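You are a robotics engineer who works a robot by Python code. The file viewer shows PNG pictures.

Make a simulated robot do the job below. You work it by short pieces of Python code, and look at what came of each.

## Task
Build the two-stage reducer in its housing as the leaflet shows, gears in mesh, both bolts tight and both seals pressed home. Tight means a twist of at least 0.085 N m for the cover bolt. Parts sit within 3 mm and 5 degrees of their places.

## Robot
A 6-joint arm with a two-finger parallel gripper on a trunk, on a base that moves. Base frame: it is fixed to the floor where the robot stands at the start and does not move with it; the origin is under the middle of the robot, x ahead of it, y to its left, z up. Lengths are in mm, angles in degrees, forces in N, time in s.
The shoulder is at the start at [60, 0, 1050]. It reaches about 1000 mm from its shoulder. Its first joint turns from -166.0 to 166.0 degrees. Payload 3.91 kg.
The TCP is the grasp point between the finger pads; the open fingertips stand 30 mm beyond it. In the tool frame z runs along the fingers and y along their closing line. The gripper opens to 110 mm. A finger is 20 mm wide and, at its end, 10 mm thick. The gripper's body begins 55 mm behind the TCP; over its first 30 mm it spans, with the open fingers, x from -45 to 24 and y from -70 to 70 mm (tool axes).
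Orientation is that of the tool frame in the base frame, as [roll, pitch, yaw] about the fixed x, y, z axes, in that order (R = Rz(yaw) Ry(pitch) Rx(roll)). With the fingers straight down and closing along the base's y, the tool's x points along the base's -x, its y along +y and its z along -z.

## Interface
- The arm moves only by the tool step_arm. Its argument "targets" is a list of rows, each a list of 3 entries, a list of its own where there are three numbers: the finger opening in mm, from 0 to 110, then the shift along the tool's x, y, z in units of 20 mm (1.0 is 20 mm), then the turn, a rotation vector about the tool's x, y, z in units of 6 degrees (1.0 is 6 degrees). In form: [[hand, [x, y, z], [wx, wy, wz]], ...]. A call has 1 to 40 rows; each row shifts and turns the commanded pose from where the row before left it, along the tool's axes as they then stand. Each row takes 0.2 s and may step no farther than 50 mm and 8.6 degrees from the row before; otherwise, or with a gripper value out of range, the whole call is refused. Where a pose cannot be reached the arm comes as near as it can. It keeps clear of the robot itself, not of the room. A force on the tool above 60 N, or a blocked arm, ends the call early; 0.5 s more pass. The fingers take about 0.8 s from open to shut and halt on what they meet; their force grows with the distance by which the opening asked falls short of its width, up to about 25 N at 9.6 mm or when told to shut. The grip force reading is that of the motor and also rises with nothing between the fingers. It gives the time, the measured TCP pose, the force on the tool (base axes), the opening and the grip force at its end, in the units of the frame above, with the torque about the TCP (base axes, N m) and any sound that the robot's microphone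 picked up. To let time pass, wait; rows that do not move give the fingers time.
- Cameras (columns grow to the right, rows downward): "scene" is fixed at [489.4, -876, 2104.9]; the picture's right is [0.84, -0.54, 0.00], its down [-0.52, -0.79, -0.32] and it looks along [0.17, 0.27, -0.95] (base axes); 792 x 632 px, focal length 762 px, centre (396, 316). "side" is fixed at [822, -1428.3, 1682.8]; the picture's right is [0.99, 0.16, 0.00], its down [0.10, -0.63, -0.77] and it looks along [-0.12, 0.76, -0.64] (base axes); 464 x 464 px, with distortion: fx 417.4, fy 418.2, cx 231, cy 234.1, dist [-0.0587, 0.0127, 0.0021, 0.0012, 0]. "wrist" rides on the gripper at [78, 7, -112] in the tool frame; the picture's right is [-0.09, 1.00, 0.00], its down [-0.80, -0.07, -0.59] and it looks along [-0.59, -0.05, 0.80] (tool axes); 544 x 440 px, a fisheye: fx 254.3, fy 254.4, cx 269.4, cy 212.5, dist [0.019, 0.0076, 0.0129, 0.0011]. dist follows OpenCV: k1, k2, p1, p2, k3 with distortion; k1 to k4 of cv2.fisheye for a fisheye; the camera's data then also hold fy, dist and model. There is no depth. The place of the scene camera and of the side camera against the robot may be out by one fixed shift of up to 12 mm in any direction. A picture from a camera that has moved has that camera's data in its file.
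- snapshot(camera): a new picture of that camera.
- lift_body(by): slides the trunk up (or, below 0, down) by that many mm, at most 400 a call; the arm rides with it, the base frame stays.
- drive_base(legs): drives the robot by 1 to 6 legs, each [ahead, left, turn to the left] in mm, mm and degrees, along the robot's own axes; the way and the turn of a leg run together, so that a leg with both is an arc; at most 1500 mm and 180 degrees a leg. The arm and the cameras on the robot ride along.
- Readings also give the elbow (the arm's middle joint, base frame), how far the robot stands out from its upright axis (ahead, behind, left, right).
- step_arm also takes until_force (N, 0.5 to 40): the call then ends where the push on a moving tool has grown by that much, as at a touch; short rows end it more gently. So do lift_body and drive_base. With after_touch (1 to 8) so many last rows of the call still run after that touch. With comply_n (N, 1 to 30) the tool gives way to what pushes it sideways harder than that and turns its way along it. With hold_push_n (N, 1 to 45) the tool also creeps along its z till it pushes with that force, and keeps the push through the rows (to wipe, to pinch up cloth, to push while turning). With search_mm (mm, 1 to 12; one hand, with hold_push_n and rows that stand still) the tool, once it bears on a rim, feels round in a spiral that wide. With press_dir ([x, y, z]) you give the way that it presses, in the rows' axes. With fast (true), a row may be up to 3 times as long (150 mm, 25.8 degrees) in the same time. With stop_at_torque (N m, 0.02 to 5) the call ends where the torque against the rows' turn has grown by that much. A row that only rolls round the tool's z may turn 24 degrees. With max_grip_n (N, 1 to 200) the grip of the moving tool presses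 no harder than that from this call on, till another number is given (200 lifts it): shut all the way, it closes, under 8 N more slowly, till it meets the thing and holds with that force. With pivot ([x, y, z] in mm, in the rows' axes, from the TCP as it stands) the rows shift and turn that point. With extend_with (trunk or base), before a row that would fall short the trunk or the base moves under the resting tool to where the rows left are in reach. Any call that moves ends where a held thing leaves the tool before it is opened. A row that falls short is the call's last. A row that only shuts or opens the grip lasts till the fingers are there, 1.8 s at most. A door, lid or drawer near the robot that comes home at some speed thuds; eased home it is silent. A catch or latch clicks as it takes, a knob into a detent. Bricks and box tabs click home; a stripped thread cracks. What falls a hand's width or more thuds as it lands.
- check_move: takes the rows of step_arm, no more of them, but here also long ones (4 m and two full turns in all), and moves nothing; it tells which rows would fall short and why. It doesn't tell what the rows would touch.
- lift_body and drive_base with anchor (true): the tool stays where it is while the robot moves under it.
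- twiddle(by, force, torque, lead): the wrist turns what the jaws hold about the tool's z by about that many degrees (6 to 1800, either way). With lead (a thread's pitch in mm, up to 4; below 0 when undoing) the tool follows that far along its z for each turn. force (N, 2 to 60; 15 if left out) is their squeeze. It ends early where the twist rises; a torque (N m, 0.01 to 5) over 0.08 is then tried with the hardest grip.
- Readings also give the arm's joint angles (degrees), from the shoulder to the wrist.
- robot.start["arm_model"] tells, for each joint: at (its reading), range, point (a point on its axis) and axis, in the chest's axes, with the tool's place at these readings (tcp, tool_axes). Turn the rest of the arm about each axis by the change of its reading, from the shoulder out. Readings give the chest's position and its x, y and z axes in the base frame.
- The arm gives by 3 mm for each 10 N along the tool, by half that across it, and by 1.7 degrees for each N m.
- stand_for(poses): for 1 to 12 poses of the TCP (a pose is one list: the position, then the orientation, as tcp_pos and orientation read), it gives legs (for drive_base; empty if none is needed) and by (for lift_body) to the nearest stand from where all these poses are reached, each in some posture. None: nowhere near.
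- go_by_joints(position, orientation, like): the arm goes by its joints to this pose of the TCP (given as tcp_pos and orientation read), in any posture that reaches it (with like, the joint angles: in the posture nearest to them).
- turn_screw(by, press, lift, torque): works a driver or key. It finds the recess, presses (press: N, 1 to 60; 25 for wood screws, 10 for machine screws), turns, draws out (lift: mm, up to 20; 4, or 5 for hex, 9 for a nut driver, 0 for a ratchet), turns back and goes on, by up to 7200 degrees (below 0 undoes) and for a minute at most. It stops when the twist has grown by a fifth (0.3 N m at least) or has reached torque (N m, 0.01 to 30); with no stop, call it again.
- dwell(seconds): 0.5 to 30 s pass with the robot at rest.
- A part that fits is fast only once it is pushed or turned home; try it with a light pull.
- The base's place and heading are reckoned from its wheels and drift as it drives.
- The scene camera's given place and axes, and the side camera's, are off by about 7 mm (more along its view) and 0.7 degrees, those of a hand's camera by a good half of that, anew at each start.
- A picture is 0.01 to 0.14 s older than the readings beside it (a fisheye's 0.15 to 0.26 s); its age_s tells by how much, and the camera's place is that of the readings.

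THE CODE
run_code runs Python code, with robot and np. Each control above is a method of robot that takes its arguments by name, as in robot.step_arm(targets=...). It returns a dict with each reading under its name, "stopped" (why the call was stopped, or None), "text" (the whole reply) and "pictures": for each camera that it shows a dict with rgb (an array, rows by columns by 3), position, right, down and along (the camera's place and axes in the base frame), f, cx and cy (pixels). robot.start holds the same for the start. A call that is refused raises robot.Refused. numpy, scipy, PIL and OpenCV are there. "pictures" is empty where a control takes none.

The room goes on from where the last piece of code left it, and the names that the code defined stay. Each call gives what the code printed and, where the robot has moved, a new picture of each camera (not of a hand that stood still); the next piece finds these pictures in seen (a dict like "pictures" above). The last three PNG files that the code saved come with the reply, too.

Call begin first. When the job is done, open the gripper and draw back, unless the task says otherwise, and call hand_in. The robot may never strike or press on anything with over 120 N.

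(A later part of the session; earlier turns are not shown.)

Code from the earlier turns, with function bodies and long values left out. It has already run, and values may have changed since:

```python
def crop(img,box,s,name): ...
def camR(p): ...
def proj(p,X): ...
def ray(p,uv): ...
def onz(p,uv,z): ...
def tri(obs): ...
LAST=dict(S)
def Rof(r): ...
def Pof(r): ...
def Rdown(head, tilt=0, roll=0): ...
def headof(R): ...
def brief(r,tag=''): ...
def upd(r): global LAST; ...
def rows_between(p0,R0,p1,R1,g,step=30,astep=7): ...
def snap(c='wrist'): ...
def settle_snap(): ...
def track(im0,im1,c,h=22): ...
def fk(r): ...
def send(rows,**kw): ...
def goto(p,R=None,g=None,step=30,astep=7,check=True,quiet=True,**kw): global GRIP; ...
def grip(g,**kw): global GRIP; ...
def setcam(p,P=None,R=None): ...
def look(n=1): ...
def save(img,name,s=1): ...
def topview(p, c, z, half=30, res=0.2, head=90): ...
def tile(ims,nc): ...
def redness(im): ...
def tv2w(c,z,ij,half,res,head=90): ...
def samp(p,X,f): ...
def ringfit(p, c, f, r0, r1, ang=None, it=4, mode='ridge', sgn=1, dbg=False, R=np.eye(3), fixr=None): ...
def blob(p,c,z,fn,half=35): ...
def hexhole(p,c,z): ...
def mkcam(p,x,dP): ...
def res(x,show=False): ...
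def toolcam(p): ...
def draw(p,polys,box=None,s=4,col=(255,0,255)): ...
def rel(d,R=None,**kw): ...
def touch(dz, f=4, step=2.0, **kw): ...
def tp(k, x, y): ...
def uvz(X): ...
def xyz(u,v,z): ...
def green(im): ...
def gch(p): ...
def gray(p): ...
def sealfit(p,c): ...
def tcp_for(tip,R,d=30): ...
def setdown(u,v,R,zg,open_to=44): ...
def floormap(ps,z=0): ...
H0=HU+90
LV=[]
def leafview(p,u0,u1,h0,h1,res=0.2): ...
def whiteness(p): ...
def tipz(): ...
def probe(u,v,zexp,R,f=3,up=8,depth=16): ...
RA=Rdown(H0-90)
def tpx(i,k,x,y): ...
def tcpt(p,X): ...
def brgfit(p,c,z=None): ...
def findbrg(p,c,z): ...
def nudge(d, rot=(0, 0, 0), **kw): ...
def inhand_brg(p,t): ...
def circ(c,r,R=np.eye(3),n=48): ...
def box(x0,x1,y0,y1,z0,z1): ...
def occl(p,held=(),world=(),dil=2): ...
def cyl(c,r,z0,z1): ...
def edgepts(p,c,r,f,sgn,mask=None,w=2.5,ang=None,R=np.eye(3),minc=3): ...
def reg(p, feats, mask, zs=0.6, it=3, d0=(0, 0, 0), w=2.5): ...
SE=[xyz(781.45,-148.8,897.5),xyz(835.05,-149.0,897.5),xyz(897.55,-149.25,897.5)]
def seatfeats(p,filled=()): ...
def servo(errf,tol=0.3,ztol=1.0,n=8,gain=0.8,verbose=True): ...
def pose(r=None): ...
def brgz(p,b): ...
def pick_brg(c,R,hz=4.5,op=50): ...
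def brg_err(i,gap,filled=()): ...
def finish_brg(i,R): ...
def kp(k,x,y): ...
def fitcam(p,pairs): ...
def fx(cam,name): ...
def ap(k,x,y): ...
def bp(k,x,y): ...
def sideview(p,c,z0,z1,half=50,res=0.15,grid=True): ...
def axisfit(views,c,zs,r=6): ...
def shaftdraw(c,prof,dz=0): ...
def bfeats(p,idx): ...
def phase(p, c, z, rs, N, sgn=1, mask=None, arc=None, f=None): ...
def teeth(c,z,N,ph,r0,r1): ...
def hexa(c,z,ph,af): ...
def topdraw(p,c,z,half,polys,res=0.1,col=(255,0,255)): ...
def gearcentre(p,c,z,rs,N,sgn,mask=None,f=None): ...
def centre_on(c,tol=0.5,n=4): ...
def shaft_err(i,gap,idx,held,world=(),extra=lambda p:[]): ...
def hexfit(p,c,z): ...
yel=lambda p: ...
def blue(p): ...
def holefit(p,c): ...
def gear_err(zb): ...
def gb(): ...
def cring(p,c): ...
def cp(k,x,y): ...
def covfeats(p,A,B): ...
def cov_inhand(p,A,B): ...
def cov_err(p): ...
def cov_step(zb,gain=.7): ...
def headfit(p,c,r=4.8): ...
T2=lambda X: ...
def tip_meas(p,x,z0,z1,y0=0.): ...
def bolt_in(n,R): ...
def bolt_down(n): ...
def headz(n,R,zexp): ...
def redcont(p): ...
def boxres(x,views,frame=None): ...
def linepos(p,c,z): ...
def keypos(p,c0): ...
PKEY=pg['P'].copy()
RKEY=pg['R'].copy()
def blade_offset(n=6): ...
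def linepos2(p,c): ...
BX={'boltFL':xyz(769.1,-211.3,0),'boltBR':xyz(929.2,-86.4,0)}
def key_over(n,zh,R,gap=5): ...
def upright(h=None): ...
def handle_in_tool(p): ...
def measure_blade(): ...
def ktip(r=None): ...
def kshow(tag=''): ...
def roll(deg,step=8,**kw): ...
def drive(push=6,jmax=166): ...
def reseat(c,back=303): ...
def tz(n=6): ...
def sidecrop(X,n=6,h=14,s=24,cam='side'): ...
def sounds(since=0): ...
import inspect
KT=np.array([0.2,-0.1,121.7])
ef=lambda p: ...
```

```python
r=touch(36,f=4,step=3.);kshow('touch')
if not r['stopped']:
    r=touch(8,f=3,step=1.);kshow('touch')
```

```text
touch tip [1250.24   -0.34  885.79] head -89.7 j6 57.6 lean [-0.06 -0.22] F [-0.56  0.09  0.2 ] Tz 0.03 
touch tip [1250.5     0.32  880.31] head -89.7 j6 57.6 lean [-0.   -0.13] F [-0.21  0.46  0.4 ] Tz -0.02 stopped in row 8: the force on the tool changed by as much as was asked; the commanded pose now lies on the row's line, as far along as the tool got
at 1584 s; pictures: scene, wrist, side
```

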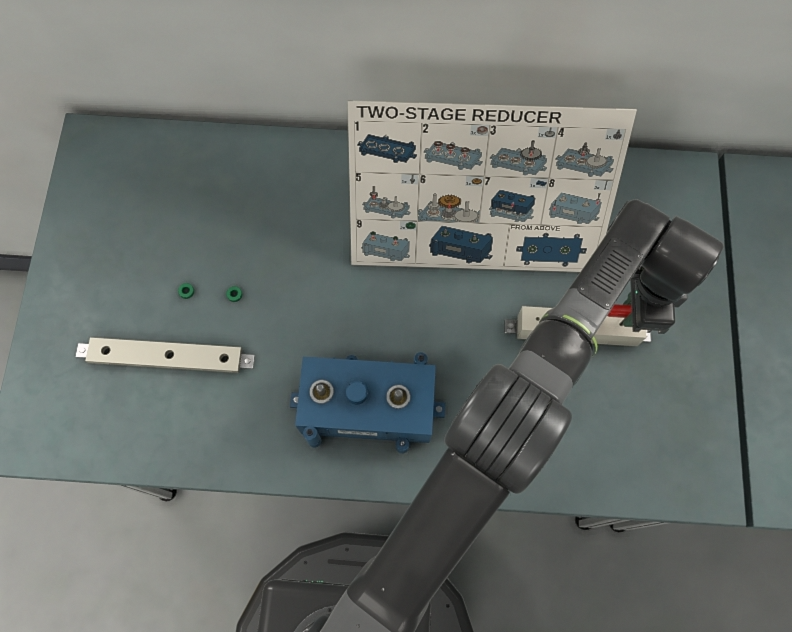

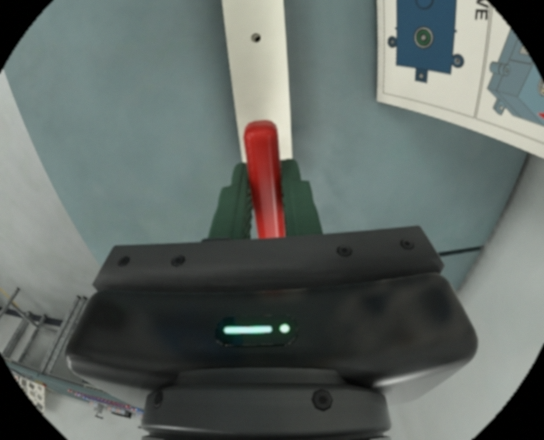

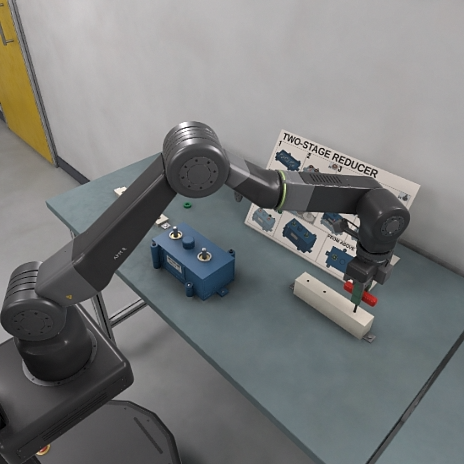

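```python
grip(44);robot.dwell(seconds=0.5);brief(LAST)
P,R=pose();goto(P+[0,0,45],step=8);goto(P+[0,0,110])
p=look(2);save(p['rgb'],'w.png');print(sounds(1570))
goto(xyz(1000,-120,1110),Rdown(H0));brief(LAST)
```

```text
t 1585.1 p [1012.8, -734.0, 1001.2] head -35.6 zax [-0.1 -0. ] F [0.4, -0.3, -0.5] T [-0.02, 0.04, -0.02] w 44.4 g 0.1   
[]
 t 1592.0 p [736.0, -686.3, 1110.1] head 54.0 zax [ 0.2 -0.1] F [-0.9, 0.1, -0.5] T [0.01, -0.01, 0.03] w 44.4 g 0.0
at 1592 s; pictures: scene, wrist, side, w.png
```

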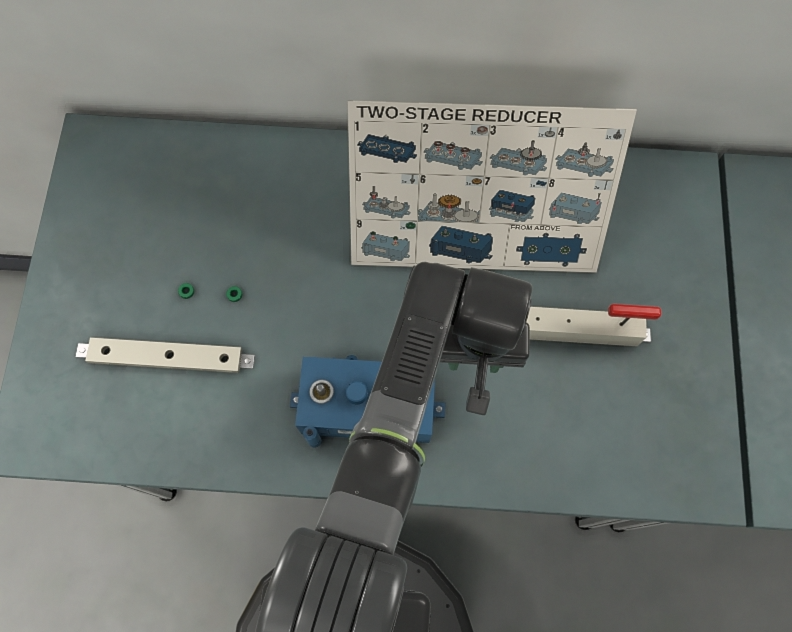

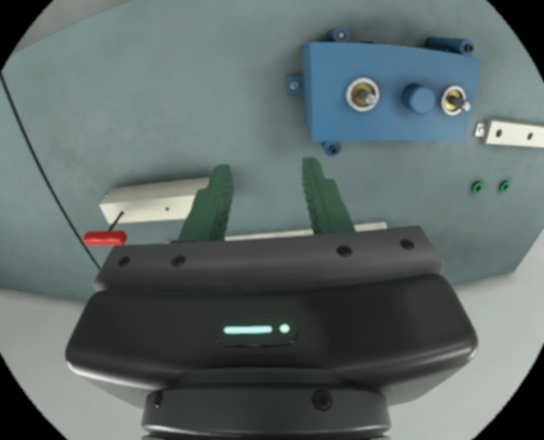

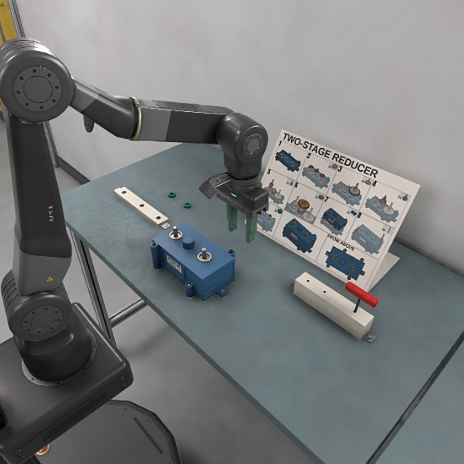

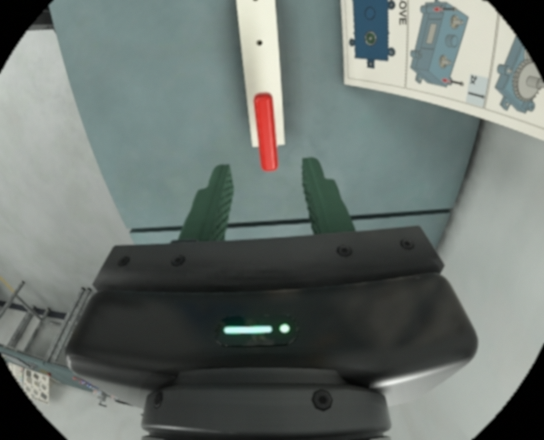

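```python
import os,glob
print(sorted(os.path.basename(f) for f in glob.glob('/workdir/runs/start0/*.png'))[:200])
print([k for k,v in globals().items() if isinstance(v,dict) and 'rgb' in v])
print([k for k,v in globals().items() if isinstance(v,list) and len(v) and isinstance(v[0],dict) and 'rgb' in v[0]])
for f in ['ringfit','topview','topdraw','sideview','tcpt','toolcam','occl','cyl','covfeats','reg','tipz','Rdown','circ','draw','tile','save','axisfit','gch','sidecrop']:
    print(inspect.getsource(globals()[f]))
```

```text
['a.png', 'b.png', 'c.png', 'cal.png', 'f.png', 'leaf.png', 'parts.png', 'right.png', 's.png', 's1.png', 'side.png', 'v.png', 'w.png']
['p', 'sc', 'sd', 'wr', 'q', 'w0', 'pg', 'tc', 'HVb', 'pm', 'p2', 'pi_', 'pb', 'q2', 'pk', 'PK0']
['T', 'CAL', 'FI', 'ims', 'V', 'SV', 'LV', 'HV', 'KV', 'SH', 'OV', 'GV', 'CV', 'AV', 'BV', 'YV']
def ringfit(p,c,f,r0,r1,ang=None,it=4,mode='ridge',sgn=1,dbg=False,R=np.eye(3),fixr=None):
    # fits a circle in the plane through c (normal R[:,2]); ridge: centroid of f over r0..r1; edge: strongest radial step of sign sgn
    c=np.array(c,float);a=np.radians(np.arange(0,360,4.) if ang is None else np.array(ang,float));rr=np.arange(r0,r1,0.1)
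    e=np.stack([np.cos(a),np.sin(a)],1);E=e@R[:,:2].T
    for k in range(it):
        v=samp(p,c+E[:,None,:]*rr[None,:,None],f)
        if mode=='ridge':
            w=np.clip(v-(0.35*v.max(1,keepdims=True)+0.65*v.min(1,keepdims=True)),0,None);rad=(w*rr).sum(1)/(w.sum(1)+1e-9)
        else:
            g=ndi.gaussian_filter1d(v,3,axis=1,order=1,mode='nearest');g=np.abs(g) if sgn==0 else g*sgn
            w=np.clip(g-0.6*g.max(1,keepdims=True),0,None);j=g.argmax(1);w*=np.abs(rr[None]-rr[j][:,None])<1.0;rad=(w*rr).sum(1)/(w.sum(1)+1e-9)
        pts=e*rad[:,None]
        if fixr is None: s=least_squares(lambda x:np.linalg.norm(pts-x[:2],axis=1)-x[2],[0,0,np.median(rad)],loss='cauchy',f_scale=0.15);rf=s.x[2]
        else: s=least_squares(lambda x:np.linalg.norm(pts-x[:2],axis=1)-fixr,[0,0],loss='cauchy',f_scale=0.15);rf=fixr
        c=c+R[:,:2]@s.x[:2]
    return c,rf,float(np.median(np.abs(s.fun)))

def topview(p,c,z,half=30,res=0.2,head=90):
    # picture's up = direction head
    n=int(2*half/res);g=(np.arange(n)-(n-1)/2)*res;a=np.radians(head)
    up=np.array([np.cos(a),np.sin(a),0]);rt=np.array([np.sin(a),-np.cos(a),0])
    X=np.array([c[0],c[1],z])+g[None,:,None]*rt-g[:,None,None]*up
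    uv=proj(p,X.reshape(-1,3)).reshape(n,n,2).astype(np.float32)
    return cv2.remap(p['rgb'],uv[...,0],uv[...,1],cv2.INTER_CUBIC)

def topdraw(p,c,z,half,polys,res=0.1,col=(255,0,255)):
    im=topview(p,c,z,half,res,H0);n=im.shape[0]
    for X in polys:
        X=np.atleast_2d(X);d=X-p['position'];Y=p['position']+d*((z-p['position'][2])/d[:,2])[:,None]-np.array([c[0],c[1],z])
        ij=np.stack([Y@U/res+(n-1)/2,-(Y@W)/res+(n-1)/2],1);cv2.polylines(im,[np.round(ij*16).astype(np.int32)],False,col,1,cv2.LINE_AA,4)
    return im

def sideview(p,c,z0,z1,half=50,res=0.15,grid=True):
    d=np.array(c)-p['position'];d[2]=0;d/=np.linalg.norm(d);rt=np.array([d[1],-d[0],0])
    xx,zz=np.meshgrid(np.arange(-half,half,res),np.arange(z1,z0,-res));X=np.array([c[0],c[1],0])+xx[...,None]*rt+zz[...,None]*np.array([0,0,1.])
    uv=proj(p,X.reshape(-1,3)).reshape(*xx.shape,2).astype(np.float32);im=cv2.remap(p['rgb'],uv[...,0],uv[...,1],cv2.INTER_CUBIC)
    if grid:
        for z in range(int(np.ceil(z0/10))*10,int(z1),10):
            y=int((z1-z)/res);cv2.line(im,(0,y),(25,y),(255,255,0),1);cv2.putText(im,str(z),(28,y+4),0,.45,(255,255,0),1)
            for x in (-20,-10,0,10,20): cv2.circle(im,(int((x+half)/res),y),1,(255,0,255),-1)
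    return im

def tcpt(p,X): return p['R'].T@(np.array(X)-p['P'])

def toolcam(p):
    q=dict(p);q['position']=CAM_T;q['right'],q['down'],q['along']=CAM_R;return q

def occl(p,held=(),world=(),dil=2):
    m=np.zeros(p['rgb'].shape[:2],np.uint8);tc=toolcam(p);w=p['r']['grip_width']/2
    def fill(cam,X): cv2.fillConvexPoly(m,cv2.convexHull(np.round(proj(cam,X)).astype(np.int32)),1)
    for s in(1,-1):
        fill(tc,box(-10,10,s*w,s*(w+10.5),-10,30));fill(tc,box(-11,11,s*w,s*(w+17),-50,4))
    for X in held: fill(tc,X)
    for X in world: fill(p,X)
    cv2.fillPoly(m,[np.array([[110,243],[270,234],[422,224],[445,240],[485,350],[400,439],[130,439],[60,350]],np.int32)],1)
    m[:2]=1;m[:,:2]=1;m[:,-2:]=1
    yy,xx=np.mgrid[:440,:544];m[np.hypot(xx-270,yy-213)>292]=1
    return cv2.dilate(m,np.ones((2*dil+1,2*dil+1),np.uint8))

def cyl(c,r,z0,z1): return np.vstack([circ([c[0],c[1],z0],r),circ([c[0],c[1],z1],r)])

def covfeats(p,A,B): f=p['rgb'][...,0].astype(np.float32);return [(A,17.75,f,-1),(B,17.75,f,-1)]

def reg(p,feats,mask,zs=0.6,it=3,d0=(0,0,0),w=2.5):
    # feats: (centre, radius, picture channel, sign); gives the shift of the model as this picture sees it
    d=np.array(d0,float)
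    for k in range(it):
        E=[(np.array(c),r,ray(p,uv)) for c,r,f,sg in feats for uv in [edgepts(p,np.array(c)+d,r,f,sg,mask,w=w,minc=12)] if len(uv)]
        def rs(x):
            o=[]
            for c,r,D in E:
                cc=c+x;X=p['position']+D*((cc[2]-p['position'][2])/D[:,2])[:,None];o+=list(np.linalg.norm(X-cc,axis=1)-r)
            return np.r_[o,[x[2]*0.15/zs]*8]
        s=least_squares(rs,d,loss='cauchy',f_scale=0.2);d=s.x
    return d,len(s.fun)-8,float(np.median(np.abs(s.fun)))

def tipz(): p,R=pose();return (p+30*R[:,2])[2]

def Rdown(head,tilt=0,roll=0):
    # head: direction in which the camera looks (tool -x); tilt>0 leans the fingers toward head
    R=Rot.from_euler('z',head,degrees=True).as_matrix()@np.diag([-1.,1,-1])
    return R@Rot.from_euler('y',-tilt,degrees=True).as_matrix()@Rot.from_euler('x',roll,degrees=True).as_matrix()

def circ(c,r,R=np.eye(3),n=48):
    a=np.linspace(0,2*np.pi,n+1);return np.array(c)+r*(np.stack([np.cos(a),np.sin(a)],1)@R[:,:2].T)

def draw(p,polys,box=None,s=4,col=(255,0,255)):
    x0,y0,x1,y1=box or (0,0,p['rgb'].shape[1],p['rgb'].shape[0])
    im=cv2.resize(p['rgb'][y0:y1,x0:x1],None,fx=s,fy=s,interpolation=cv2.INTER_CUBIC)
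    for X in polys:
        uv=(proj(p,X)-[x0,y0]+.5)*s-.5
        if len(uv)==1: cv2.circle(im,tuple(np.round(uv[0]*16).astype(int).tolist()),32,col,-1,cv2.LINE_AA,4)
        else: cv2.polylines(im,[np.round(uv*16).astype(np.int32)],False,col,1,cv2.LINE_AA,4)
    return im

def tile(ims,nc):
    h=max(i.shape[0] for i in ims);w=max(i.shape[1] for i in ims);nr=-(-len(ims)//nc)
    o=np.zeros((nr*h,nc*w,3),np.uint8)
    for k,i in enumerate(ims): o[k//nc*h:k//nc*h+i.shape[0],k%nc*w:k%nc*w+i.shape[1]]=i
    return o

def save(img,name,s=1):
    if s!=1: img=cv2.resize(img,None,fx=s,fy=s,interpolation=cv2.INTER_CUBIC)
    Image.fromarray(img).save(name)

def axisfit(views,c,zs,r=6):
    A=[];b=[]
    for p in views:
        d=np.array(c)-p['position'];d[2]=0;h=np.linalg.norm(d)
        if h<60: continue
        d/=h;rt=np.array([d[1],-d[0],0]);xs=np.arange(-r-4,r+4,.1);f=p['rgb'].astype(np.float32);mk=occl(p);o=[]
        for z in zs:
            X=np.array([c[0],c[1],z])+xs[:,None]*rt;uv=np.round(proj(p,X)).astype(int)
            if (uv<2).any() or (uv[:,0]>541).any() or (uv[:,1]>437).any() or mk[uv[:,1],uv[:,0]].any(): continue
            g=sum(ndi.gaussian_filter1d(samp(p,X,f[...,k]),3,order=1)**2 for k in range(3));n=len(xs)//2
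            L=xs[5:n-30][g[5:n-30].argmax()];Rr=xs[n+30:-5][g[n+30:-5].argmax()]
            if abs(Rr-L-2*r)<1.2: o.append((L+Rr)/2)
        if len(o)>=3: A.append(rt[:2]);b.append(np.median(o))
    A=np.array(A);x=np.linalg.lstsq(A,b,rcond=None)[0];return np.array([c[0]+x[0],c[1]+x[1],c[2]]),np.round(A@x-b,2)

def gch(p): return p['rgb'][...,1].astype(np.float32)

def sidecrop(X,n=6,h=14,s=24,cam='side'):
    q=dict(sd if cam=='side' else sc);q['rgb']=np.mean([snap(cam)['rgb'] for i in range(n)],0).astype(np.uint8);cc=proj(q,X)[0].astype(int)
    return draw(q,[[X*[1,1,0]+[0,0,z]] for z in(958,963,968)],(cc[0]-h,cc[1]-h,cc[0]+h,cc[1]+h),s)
at 1592 s; pictures: none, as the robot has not moved
```

View /workdir/runs/start0/leaf.png

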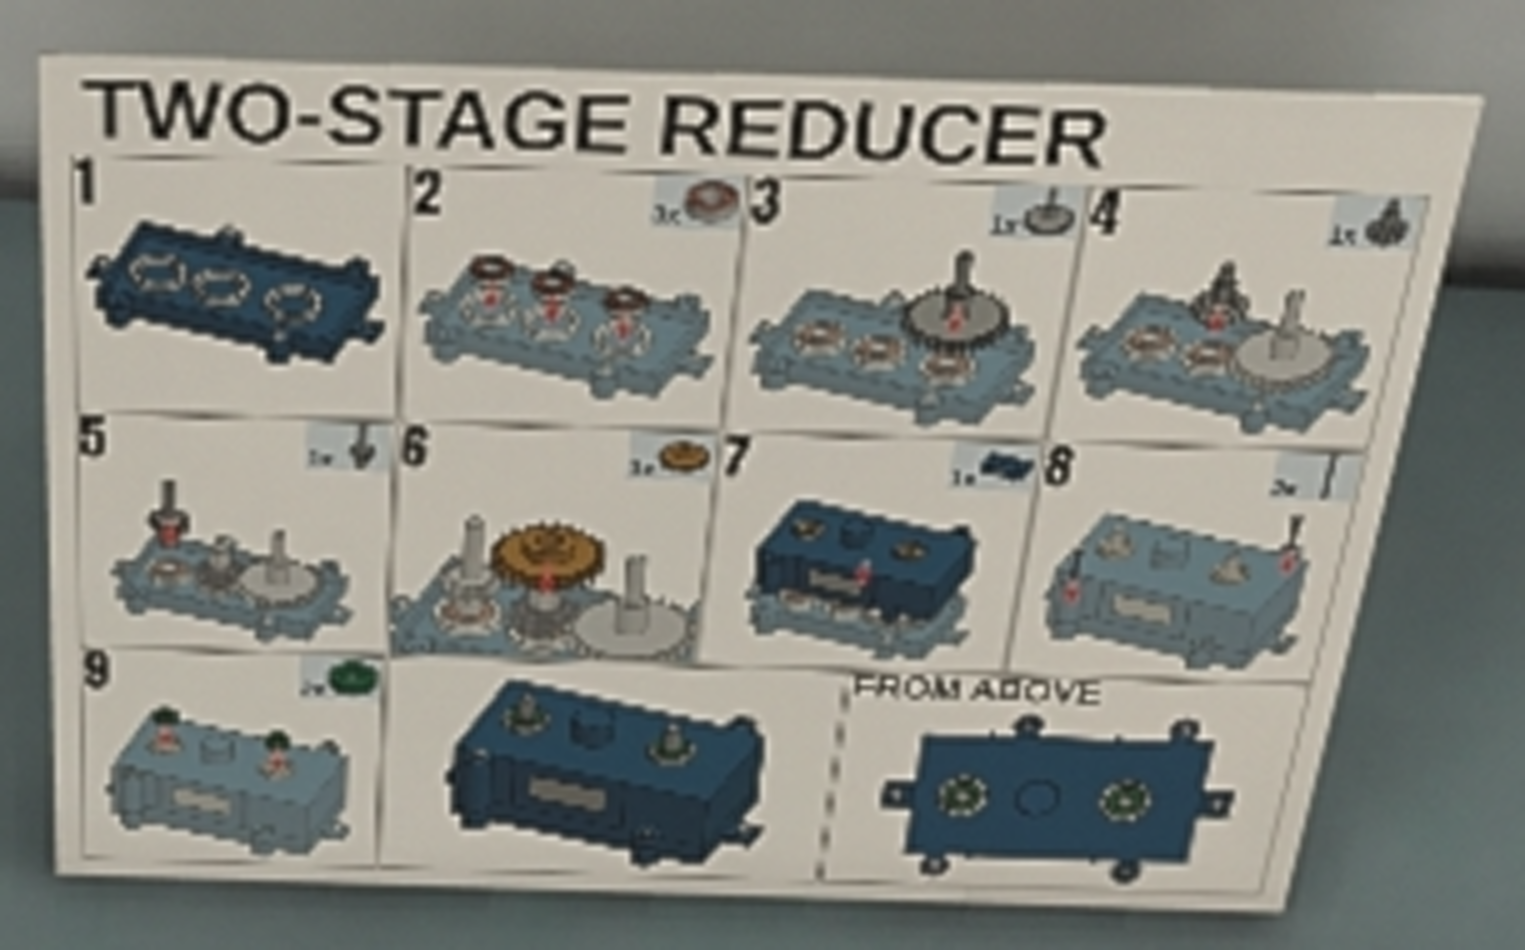

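```python
for i,v in enumerate(LV): print(i,uvz(v['P']) if 'P' in v else None, np.round(headof(v['R'])-H0,1), uvz(v['R'][:,2]))
save(tile([v['rgb'] for v in LV],3),'a.png')
print(SE, [uvz(s) for s in SE])
```

```text
0 [ 900.91  122.3  1126.01] -0.3 [ 0.    0.75 -0.67]
1 [1011.05  117.01 1122.86] 0.0 [-0.01  0.75 -0.67]
2 [1116.33  122.84 1121.5 ] -0.4 [ 0.    0.74 -0.67]
3 [1121.12   78.3  1049.95] 0.2 [ 0.01  0.75 -0.67]
4 [ 950.34   78.79 1047.96] -0.1 [-0.01  0.74 -0.67]
[array([ 544.74, -579.71,  897.5 ]), array([ 587.99, -611.37,  897.5 ]), array([ 638.41, -648.31,  897.5 ])] [array([ 781.45, -148.8 ,  897.5 ]), array([ 835.05, -149.  ,  897.5 ]), array([ 897.55, -149.25,  897.5 ])]
at 1592 s; pictures: a.png
```

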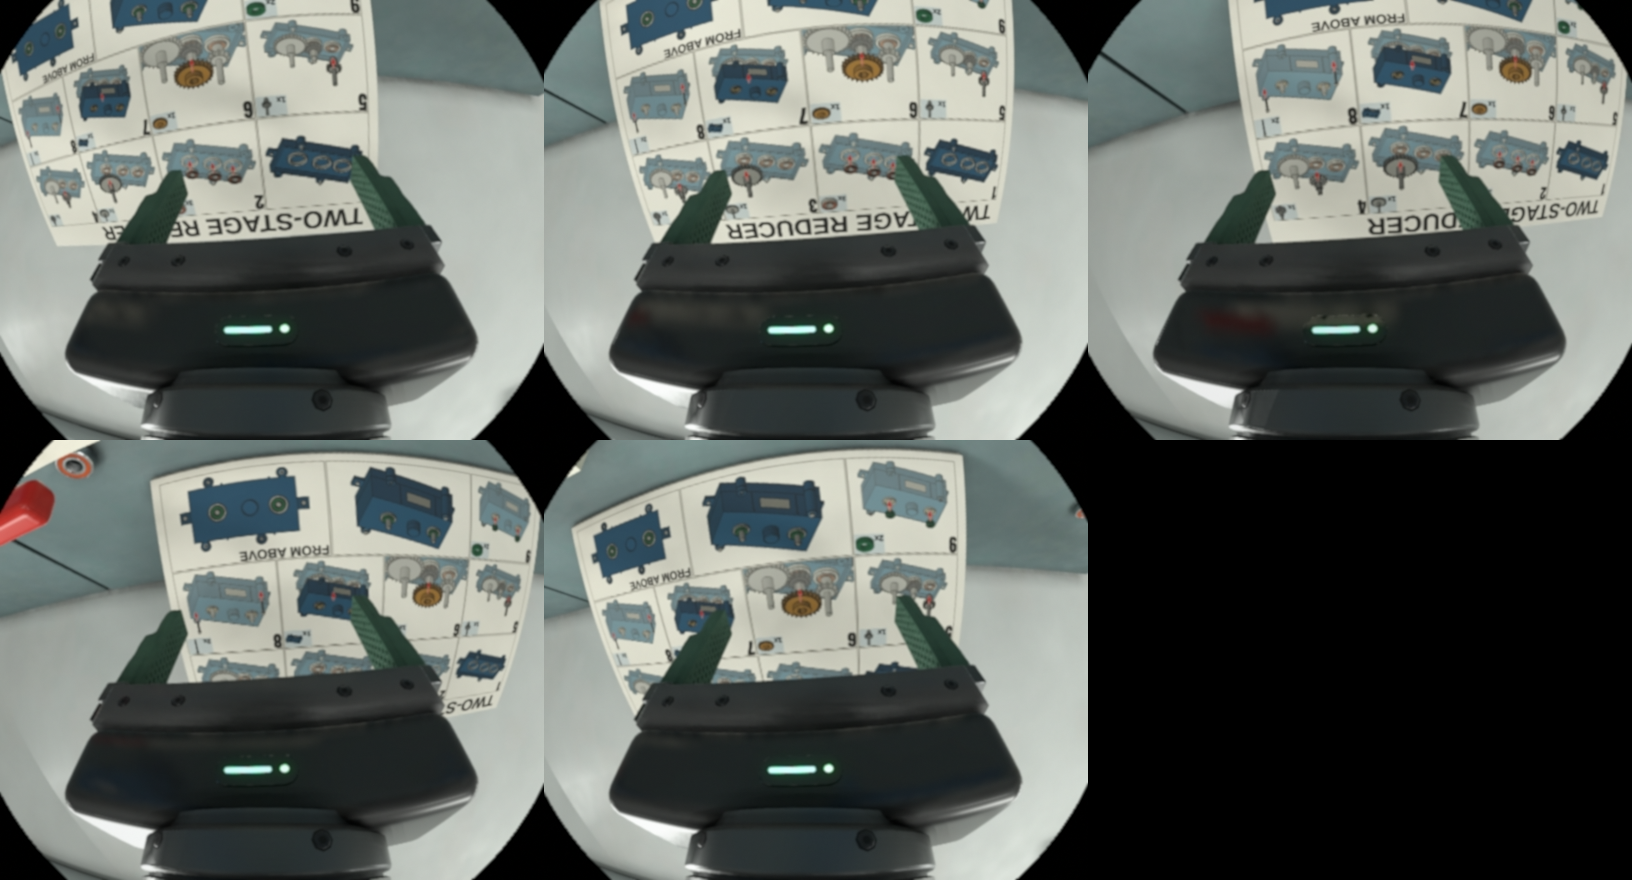

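```python
im=LV[4]['rgb'][10:130,150:420][::-1,::-1];save(np.ascontiguousarray(im),'a.png',6)
goto(xyz(800,-100,1110),RA,g=50);goto(xyz(610,19,1050),RA);goto(xyz(610,19,950),RA)
p=look(3);SL={}
for n,c in (('a',xyz(610,19,887.5)),('b',xyz(530,20,887.5))):
    f=sealfit(p,c);print(n,uvz(f[0]),f[1:]);SL[n]=f[0]
save(tile([topdraw(p,SL[n],887.5,22,[circ(SL[n],13),circ(SL[n],6.25)]) for n in SL],2),'b.png',1.5)
```

```text
a [610.05  17.95 887.5 ] (np.float64(8.568080797296357), 0.4579642283345251)
b [531.71  18.83 887.5 ] (np.float64(7.8622872273883155), 0.6558575804399003)
at 1600 s; pictures: scene, wrist, side, a.png, b.png
```

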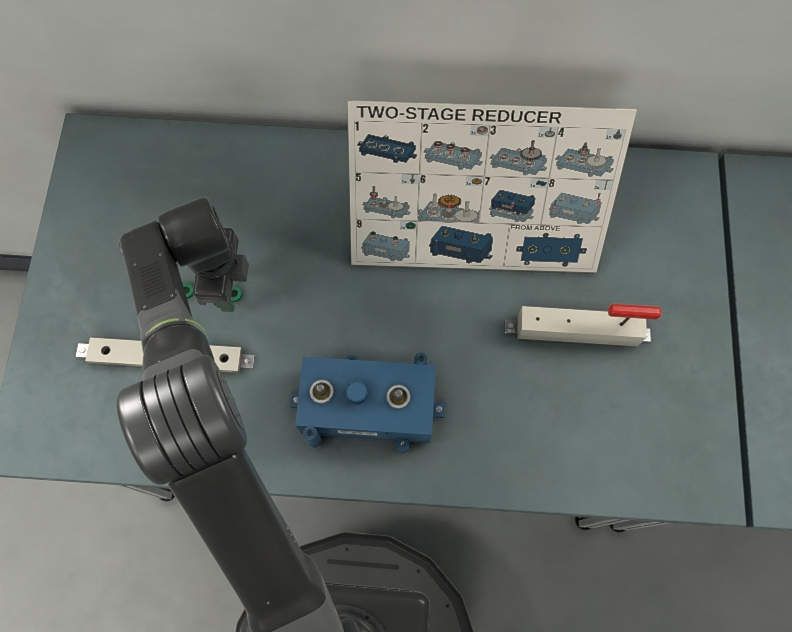

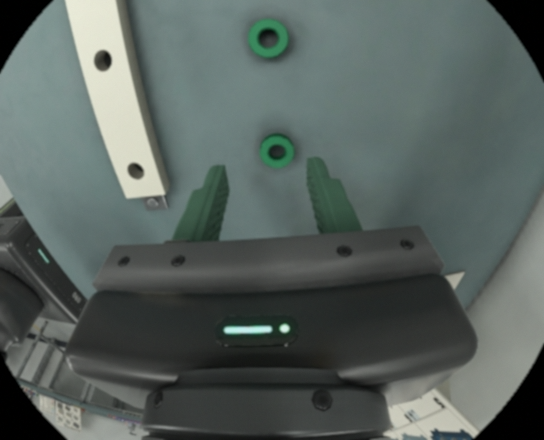

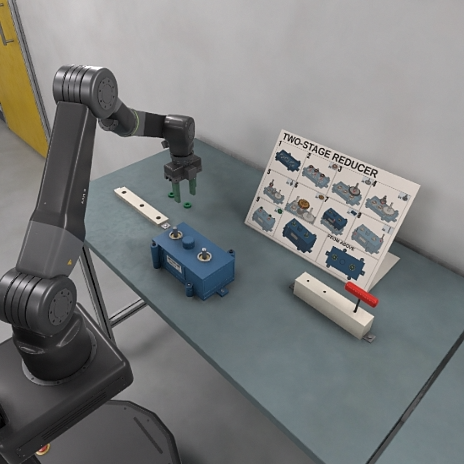

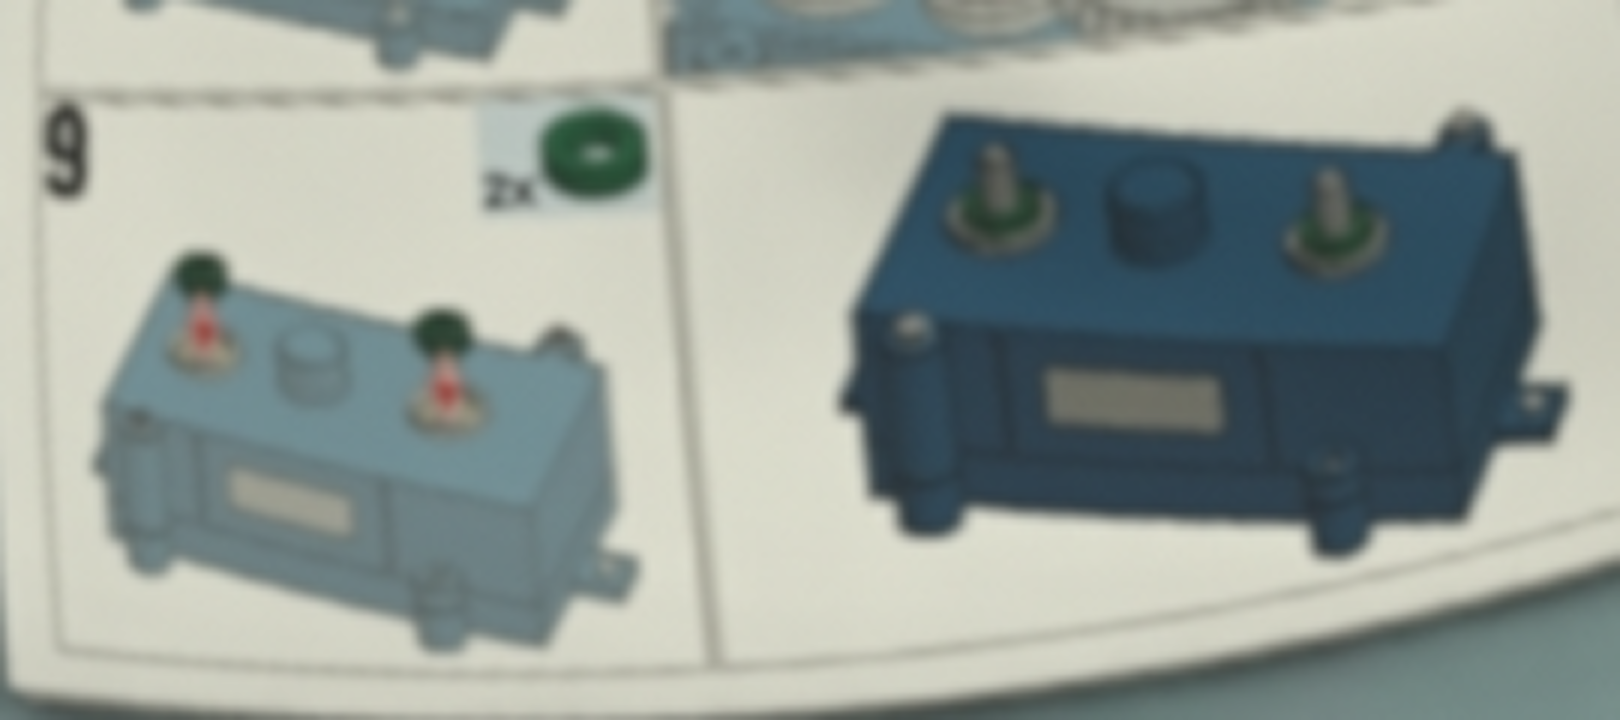

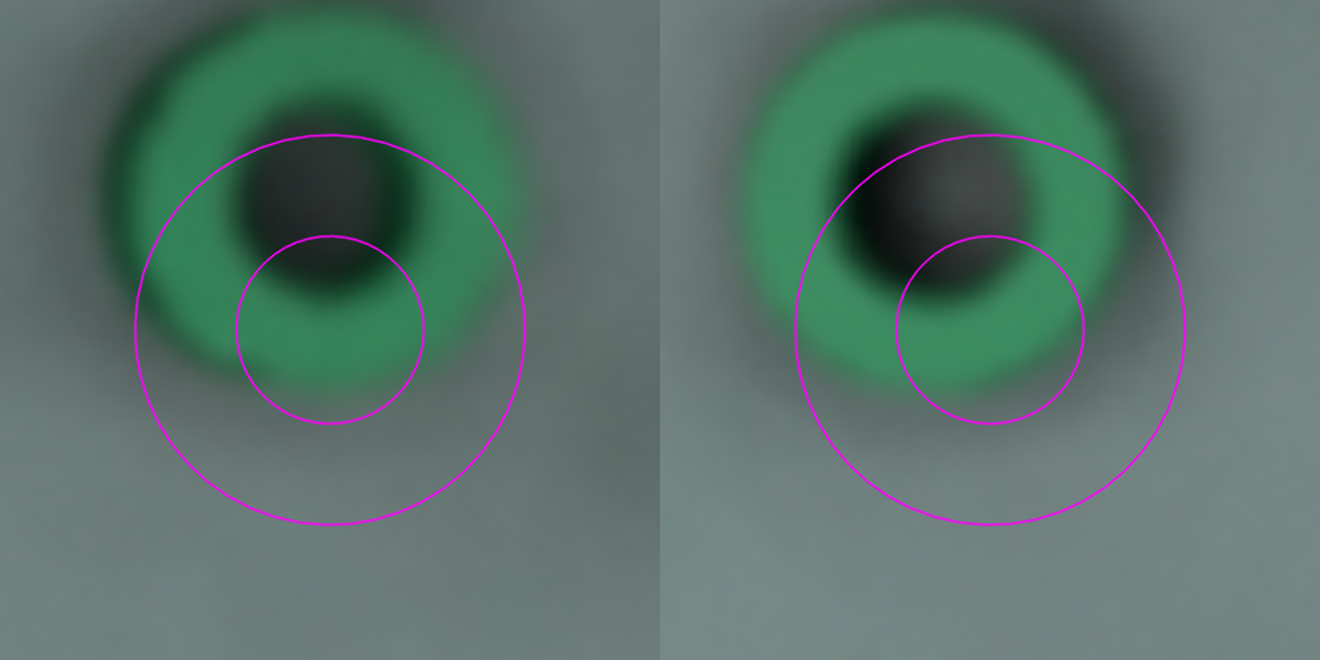

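```python
for n,c in (('a',xyz(610,26.5,887.5)),('b',xyz(528,27,887.5))):
    f=sealfit(p,c);print(n,uvz(f[0]),f[1:]);SL[n]=f[0]
goto(SL['a']*[1,1,0]+[0,0,930],RA,g=42,step=8)
p=look(3);f=sealfit(p,SL['a']);print(uvz(f[0]),f[1:],tcpt(p,f[0]));SL['a']=f[0]
save(topdraw(p,SL['a'],887.5,22,[circ(SL['a'],13),circ(SL['a'],6.25)]),'b.png',1.5);print(tipz())
```

```text
a [609.75  26.71 887.5 ] (np.float64(6.342881951098379), 0.13868683013898098)
b [528.12  27.28 887.5 ] (np.float64(6.565340634990746), 0.07996423251511553)
[609.21  26.52 887.5 ] (np.float64(6.459160366753557), 0.14028800191362611) [ 0.19  1.57 42.34]
899.8527543674494
at 1601 s; pictures: scene, wrist, side, b.png
```

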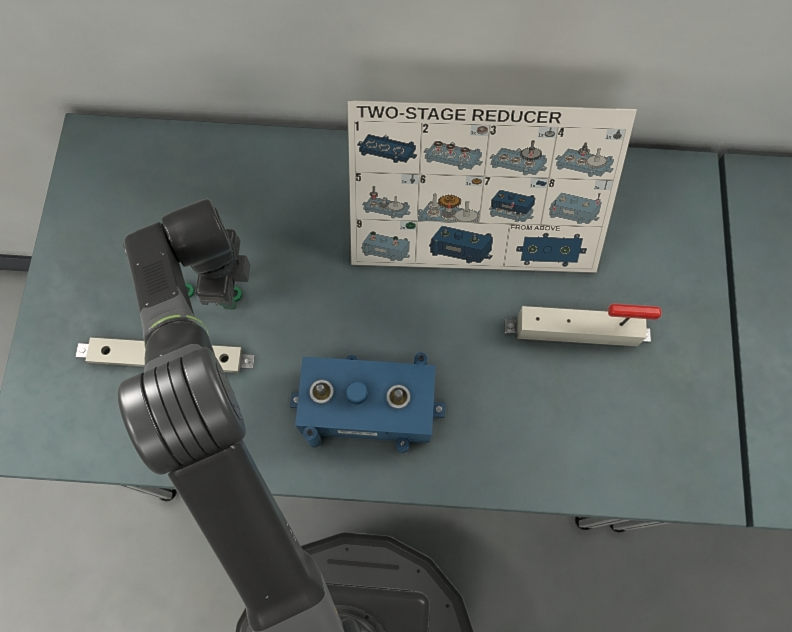

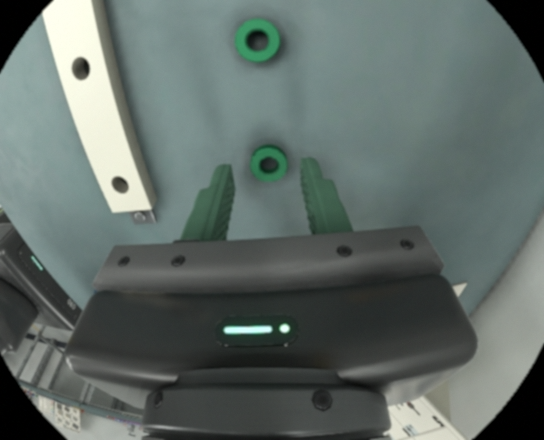

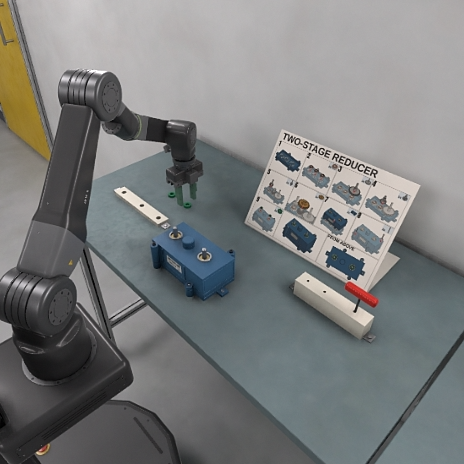

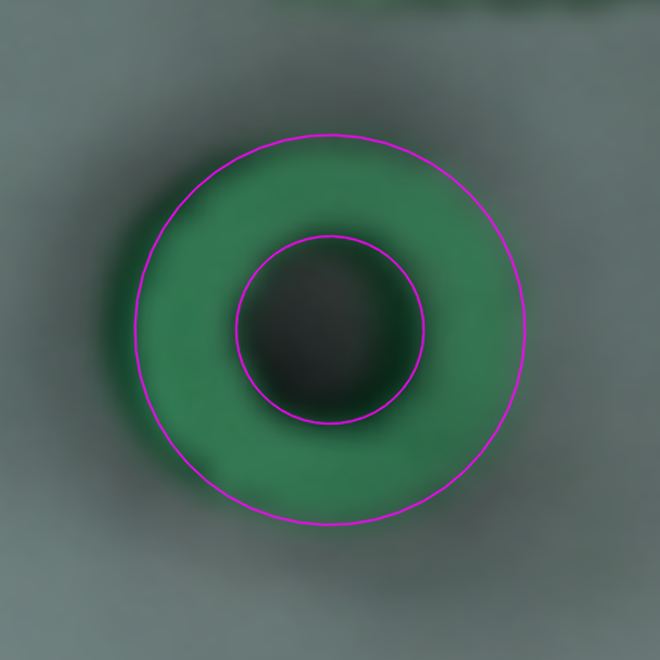

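```python
grip(14);centre_on(SL['a']);goto(SL['a']*[1,1,0]+[0,0,922],RA,step=4)
r=touch(8,f=2,step=0.5);brief(r);print('tip',tipz())
r=upd(robot.dwell(seconds=1));print(r['mean force'],tipz())
nudge([0,0,-1.5]);r=upd(robot.dwell(seconds=1));print(r['mean force'],tipz())
nudge([0,0,-1.5]);r=upd(robot.dwell(seconds=1));print(r['mean force'],tipz())
p=look(2);save(p['rgb'][100:250,190:350],'b.png',5)
rel([0,0,12],step=4);grip(42);p=look(3);f=sealfit(p,SL['a']);print(uvz(f[0]),f[1:],tcpt(p,f[0]));SL['a']=f[0]
```

```text
t 1609.2 p [508.6, -336.3, 919.7] head -36.3 zax [ 0.  -0.3] F [0.3, -0.4, -0.6] T [0.03, -0.04, 0.0] w 14.2 g 0.1 STOP: stopped in row 8: the force on the tool changed by as much as was asked; the commanded pose now lies on the row's line, as far along as the tool got 
tip 888.9693218710802
[0.28, 0.15, -0.03] 888.9691547996637
[-0.54, -0.61, 4.61] 889.1714935756722
[-0.13, 0.6, 6.45] 889.208887389554
[610.24  26.73 887.5 ] (np.float64(6.434298927748375), 0.07506122998470843) [-0.64  1.32 40.18]
at 1616 s; pictures: scene, wrist, side, b.png
```

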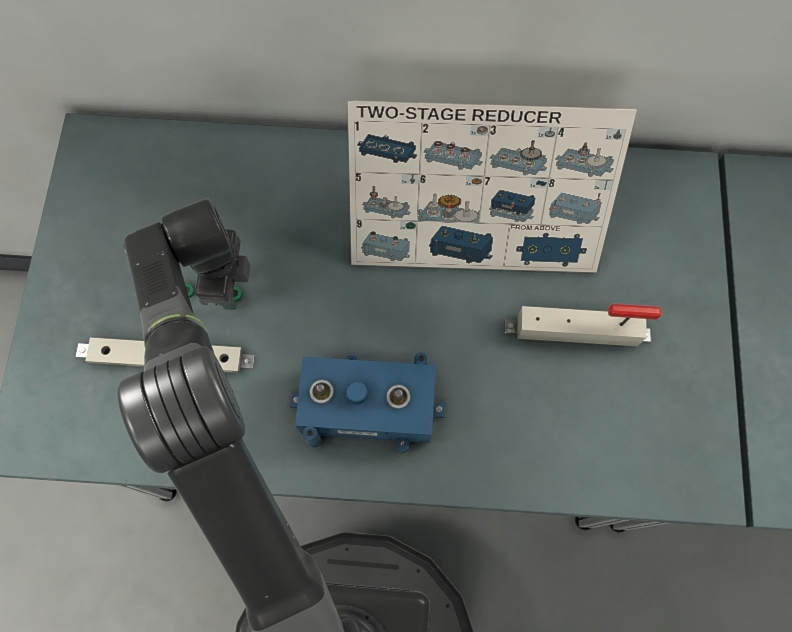

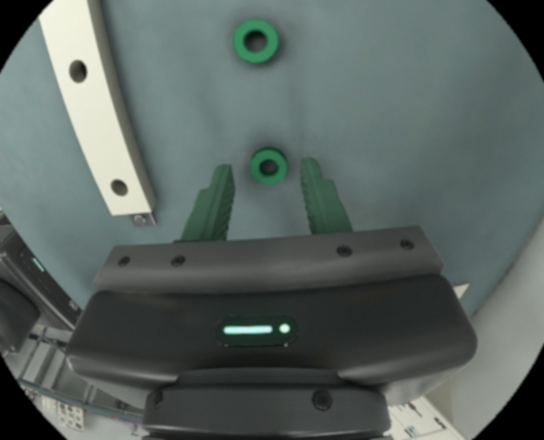

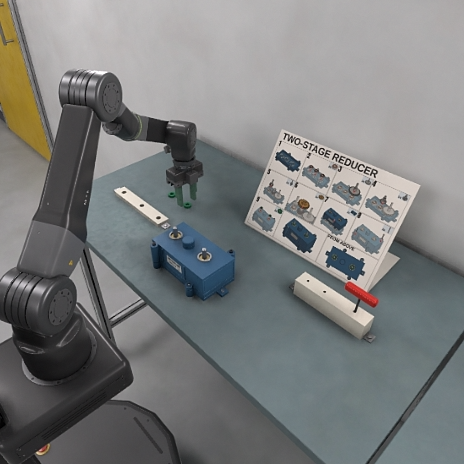

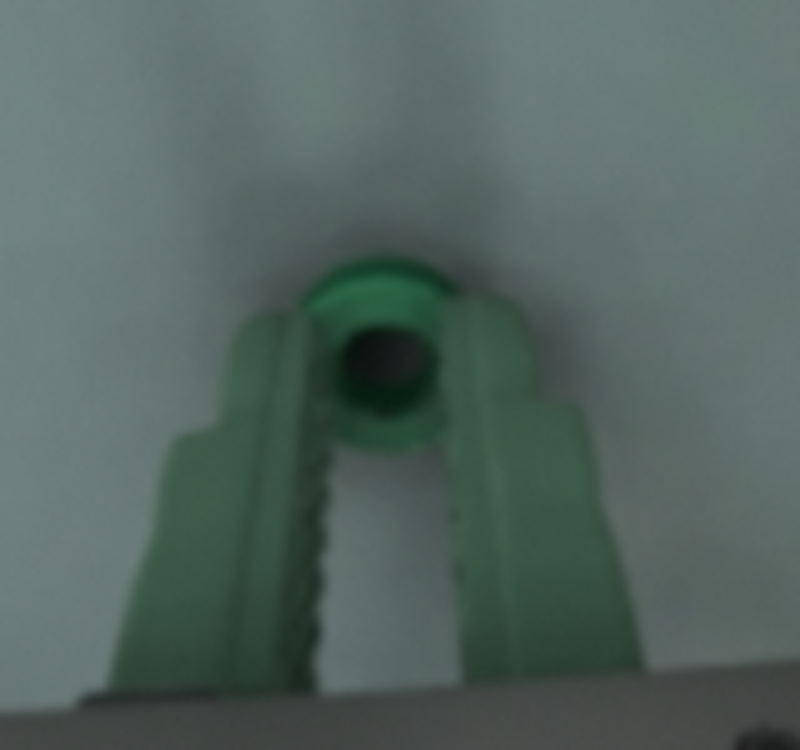

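```python
f=sealfit(p,SL['a']*[1,1,0]+[0,0,889.1]);SL['a']=f[0];print(uvz(f[0]),f[1:])
centre_on(SL['a'],tol=0.6);goto(SL['a']*[1,1,0]+[0,0,913],RA,step=4)
r=touch(6,f=2,step=0.5);brief(r)
nudge([0,0,-1.5]);r=upd(robot.dwell(seconds=1));print(r['mean force'],tipz());zb=tipz()
goto(SL['a']*[1,1,0]+[0,0,zb+30+4],RA,step=3)
ef=lambda p:(sealfit(p,SL['a'])[0]*[1,1,0]+[0,0,zb+4])-(p['P']+30*p['R'][:,2])
p,e=servo(ef,tol=0.5,ztol=0.7,gain=0.6,n=5)
print(tcpt(p,sealfit(p,SL['a'])[0]),tipz())
```

```text
[609.43  26.81 889.1 ] (np.float64(6.365310206878365), 0.06972628196288566)
 t 1620.7 p [509.2, -335.3, 909.8] head -36.3 zax [-0.3  0.2] F [-1.3, -0.1, 0.0] T [-0.01, -0.02, -0.01] w 42.1 g 0.0 STOP: stopped in row 9: the force on the tool changed by as much as was asked; the commanded pose now lies on the row's line, as far along as the tool got 
[-0.52, 0.36, 2.54] 880.227059986777
  err [-0.83 -0.67  1.76]
  err [ 0.14 -0.53  0.38]
  err [-0.09  0.37  0.21]
[ 0.11  0.37 24.92] 884.0203058625801
at 1625 s; pictures: scene, wrist, side
```

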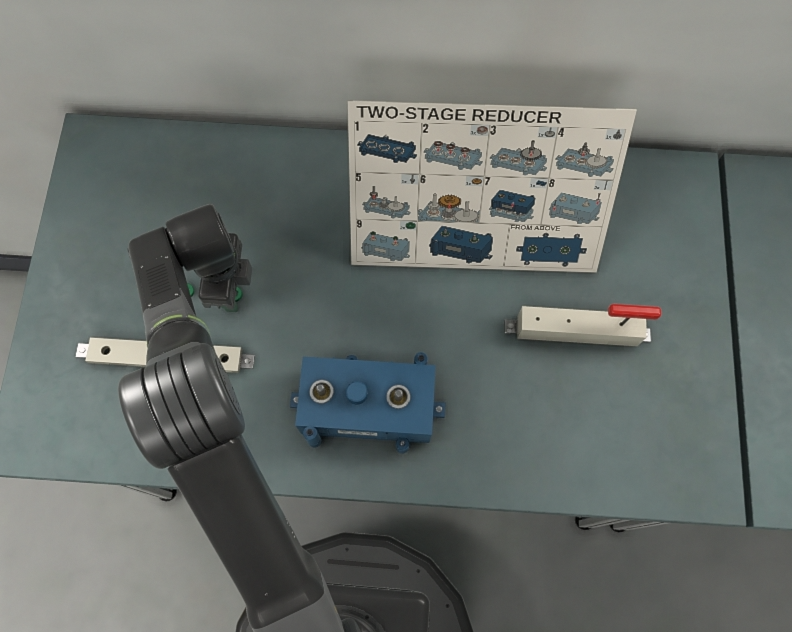

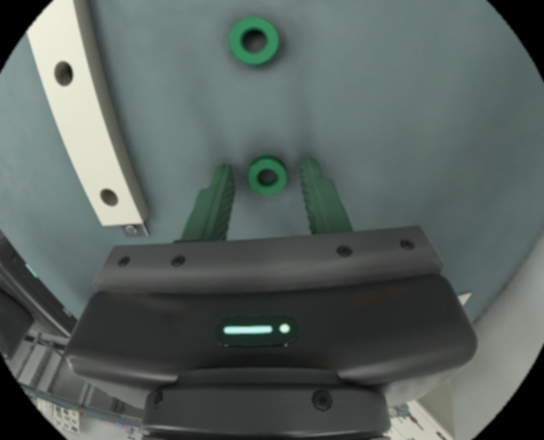

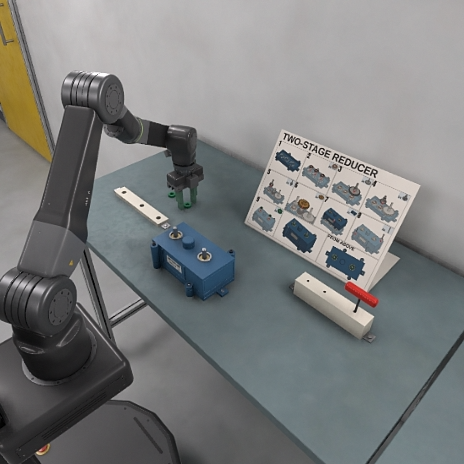

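```python
grip(32);r=grip(0,max_grip_n=15);r=upd(robot.dwell(seconds=0.7));brief(r)
p=look(3);f=sealfit(p,SL['a']);HS=tcpt(p,f[0]);print(HS,f[1:])
rel([0,0,15],step=4);rel([0,0,40],step=15)
p=look(3);tc=toolcam(p);f=sealfit(tc,HS);print(f);HS=f[0];brief(LAST)
save(draw(tc,[circ(HS,13),circ(HS,6.3),circ(HS+[0,0,9],13)],(210,130,330,220),8),'b.png')
```

```text
t 1628.3 p [508.8, -337.7, 915.7] head -35.8 zax [0.2 0.1] F [0.2, 0.3, 0.0] T [0.01, 0.01, 0.03] w 24.4 g 14.7   
[ 0.26  0.2  26.03] (np.float64(6.59667513684395), 0.18030873808444348)
(array([ 0.97,  0.1 , 26.03]), np.float64(7.57646029784639), 0.17259844724090367)
 t 1631.8 p [508.4, -336.8, 969.5] head -35.8 zax [0.2 0.1] F [0.5, 0.6, 0.0] T [0.01, -0.03, 0.03] w 24.4 g 14.4
at 1632 s; pictures: scene, wrist, side, b.png
```

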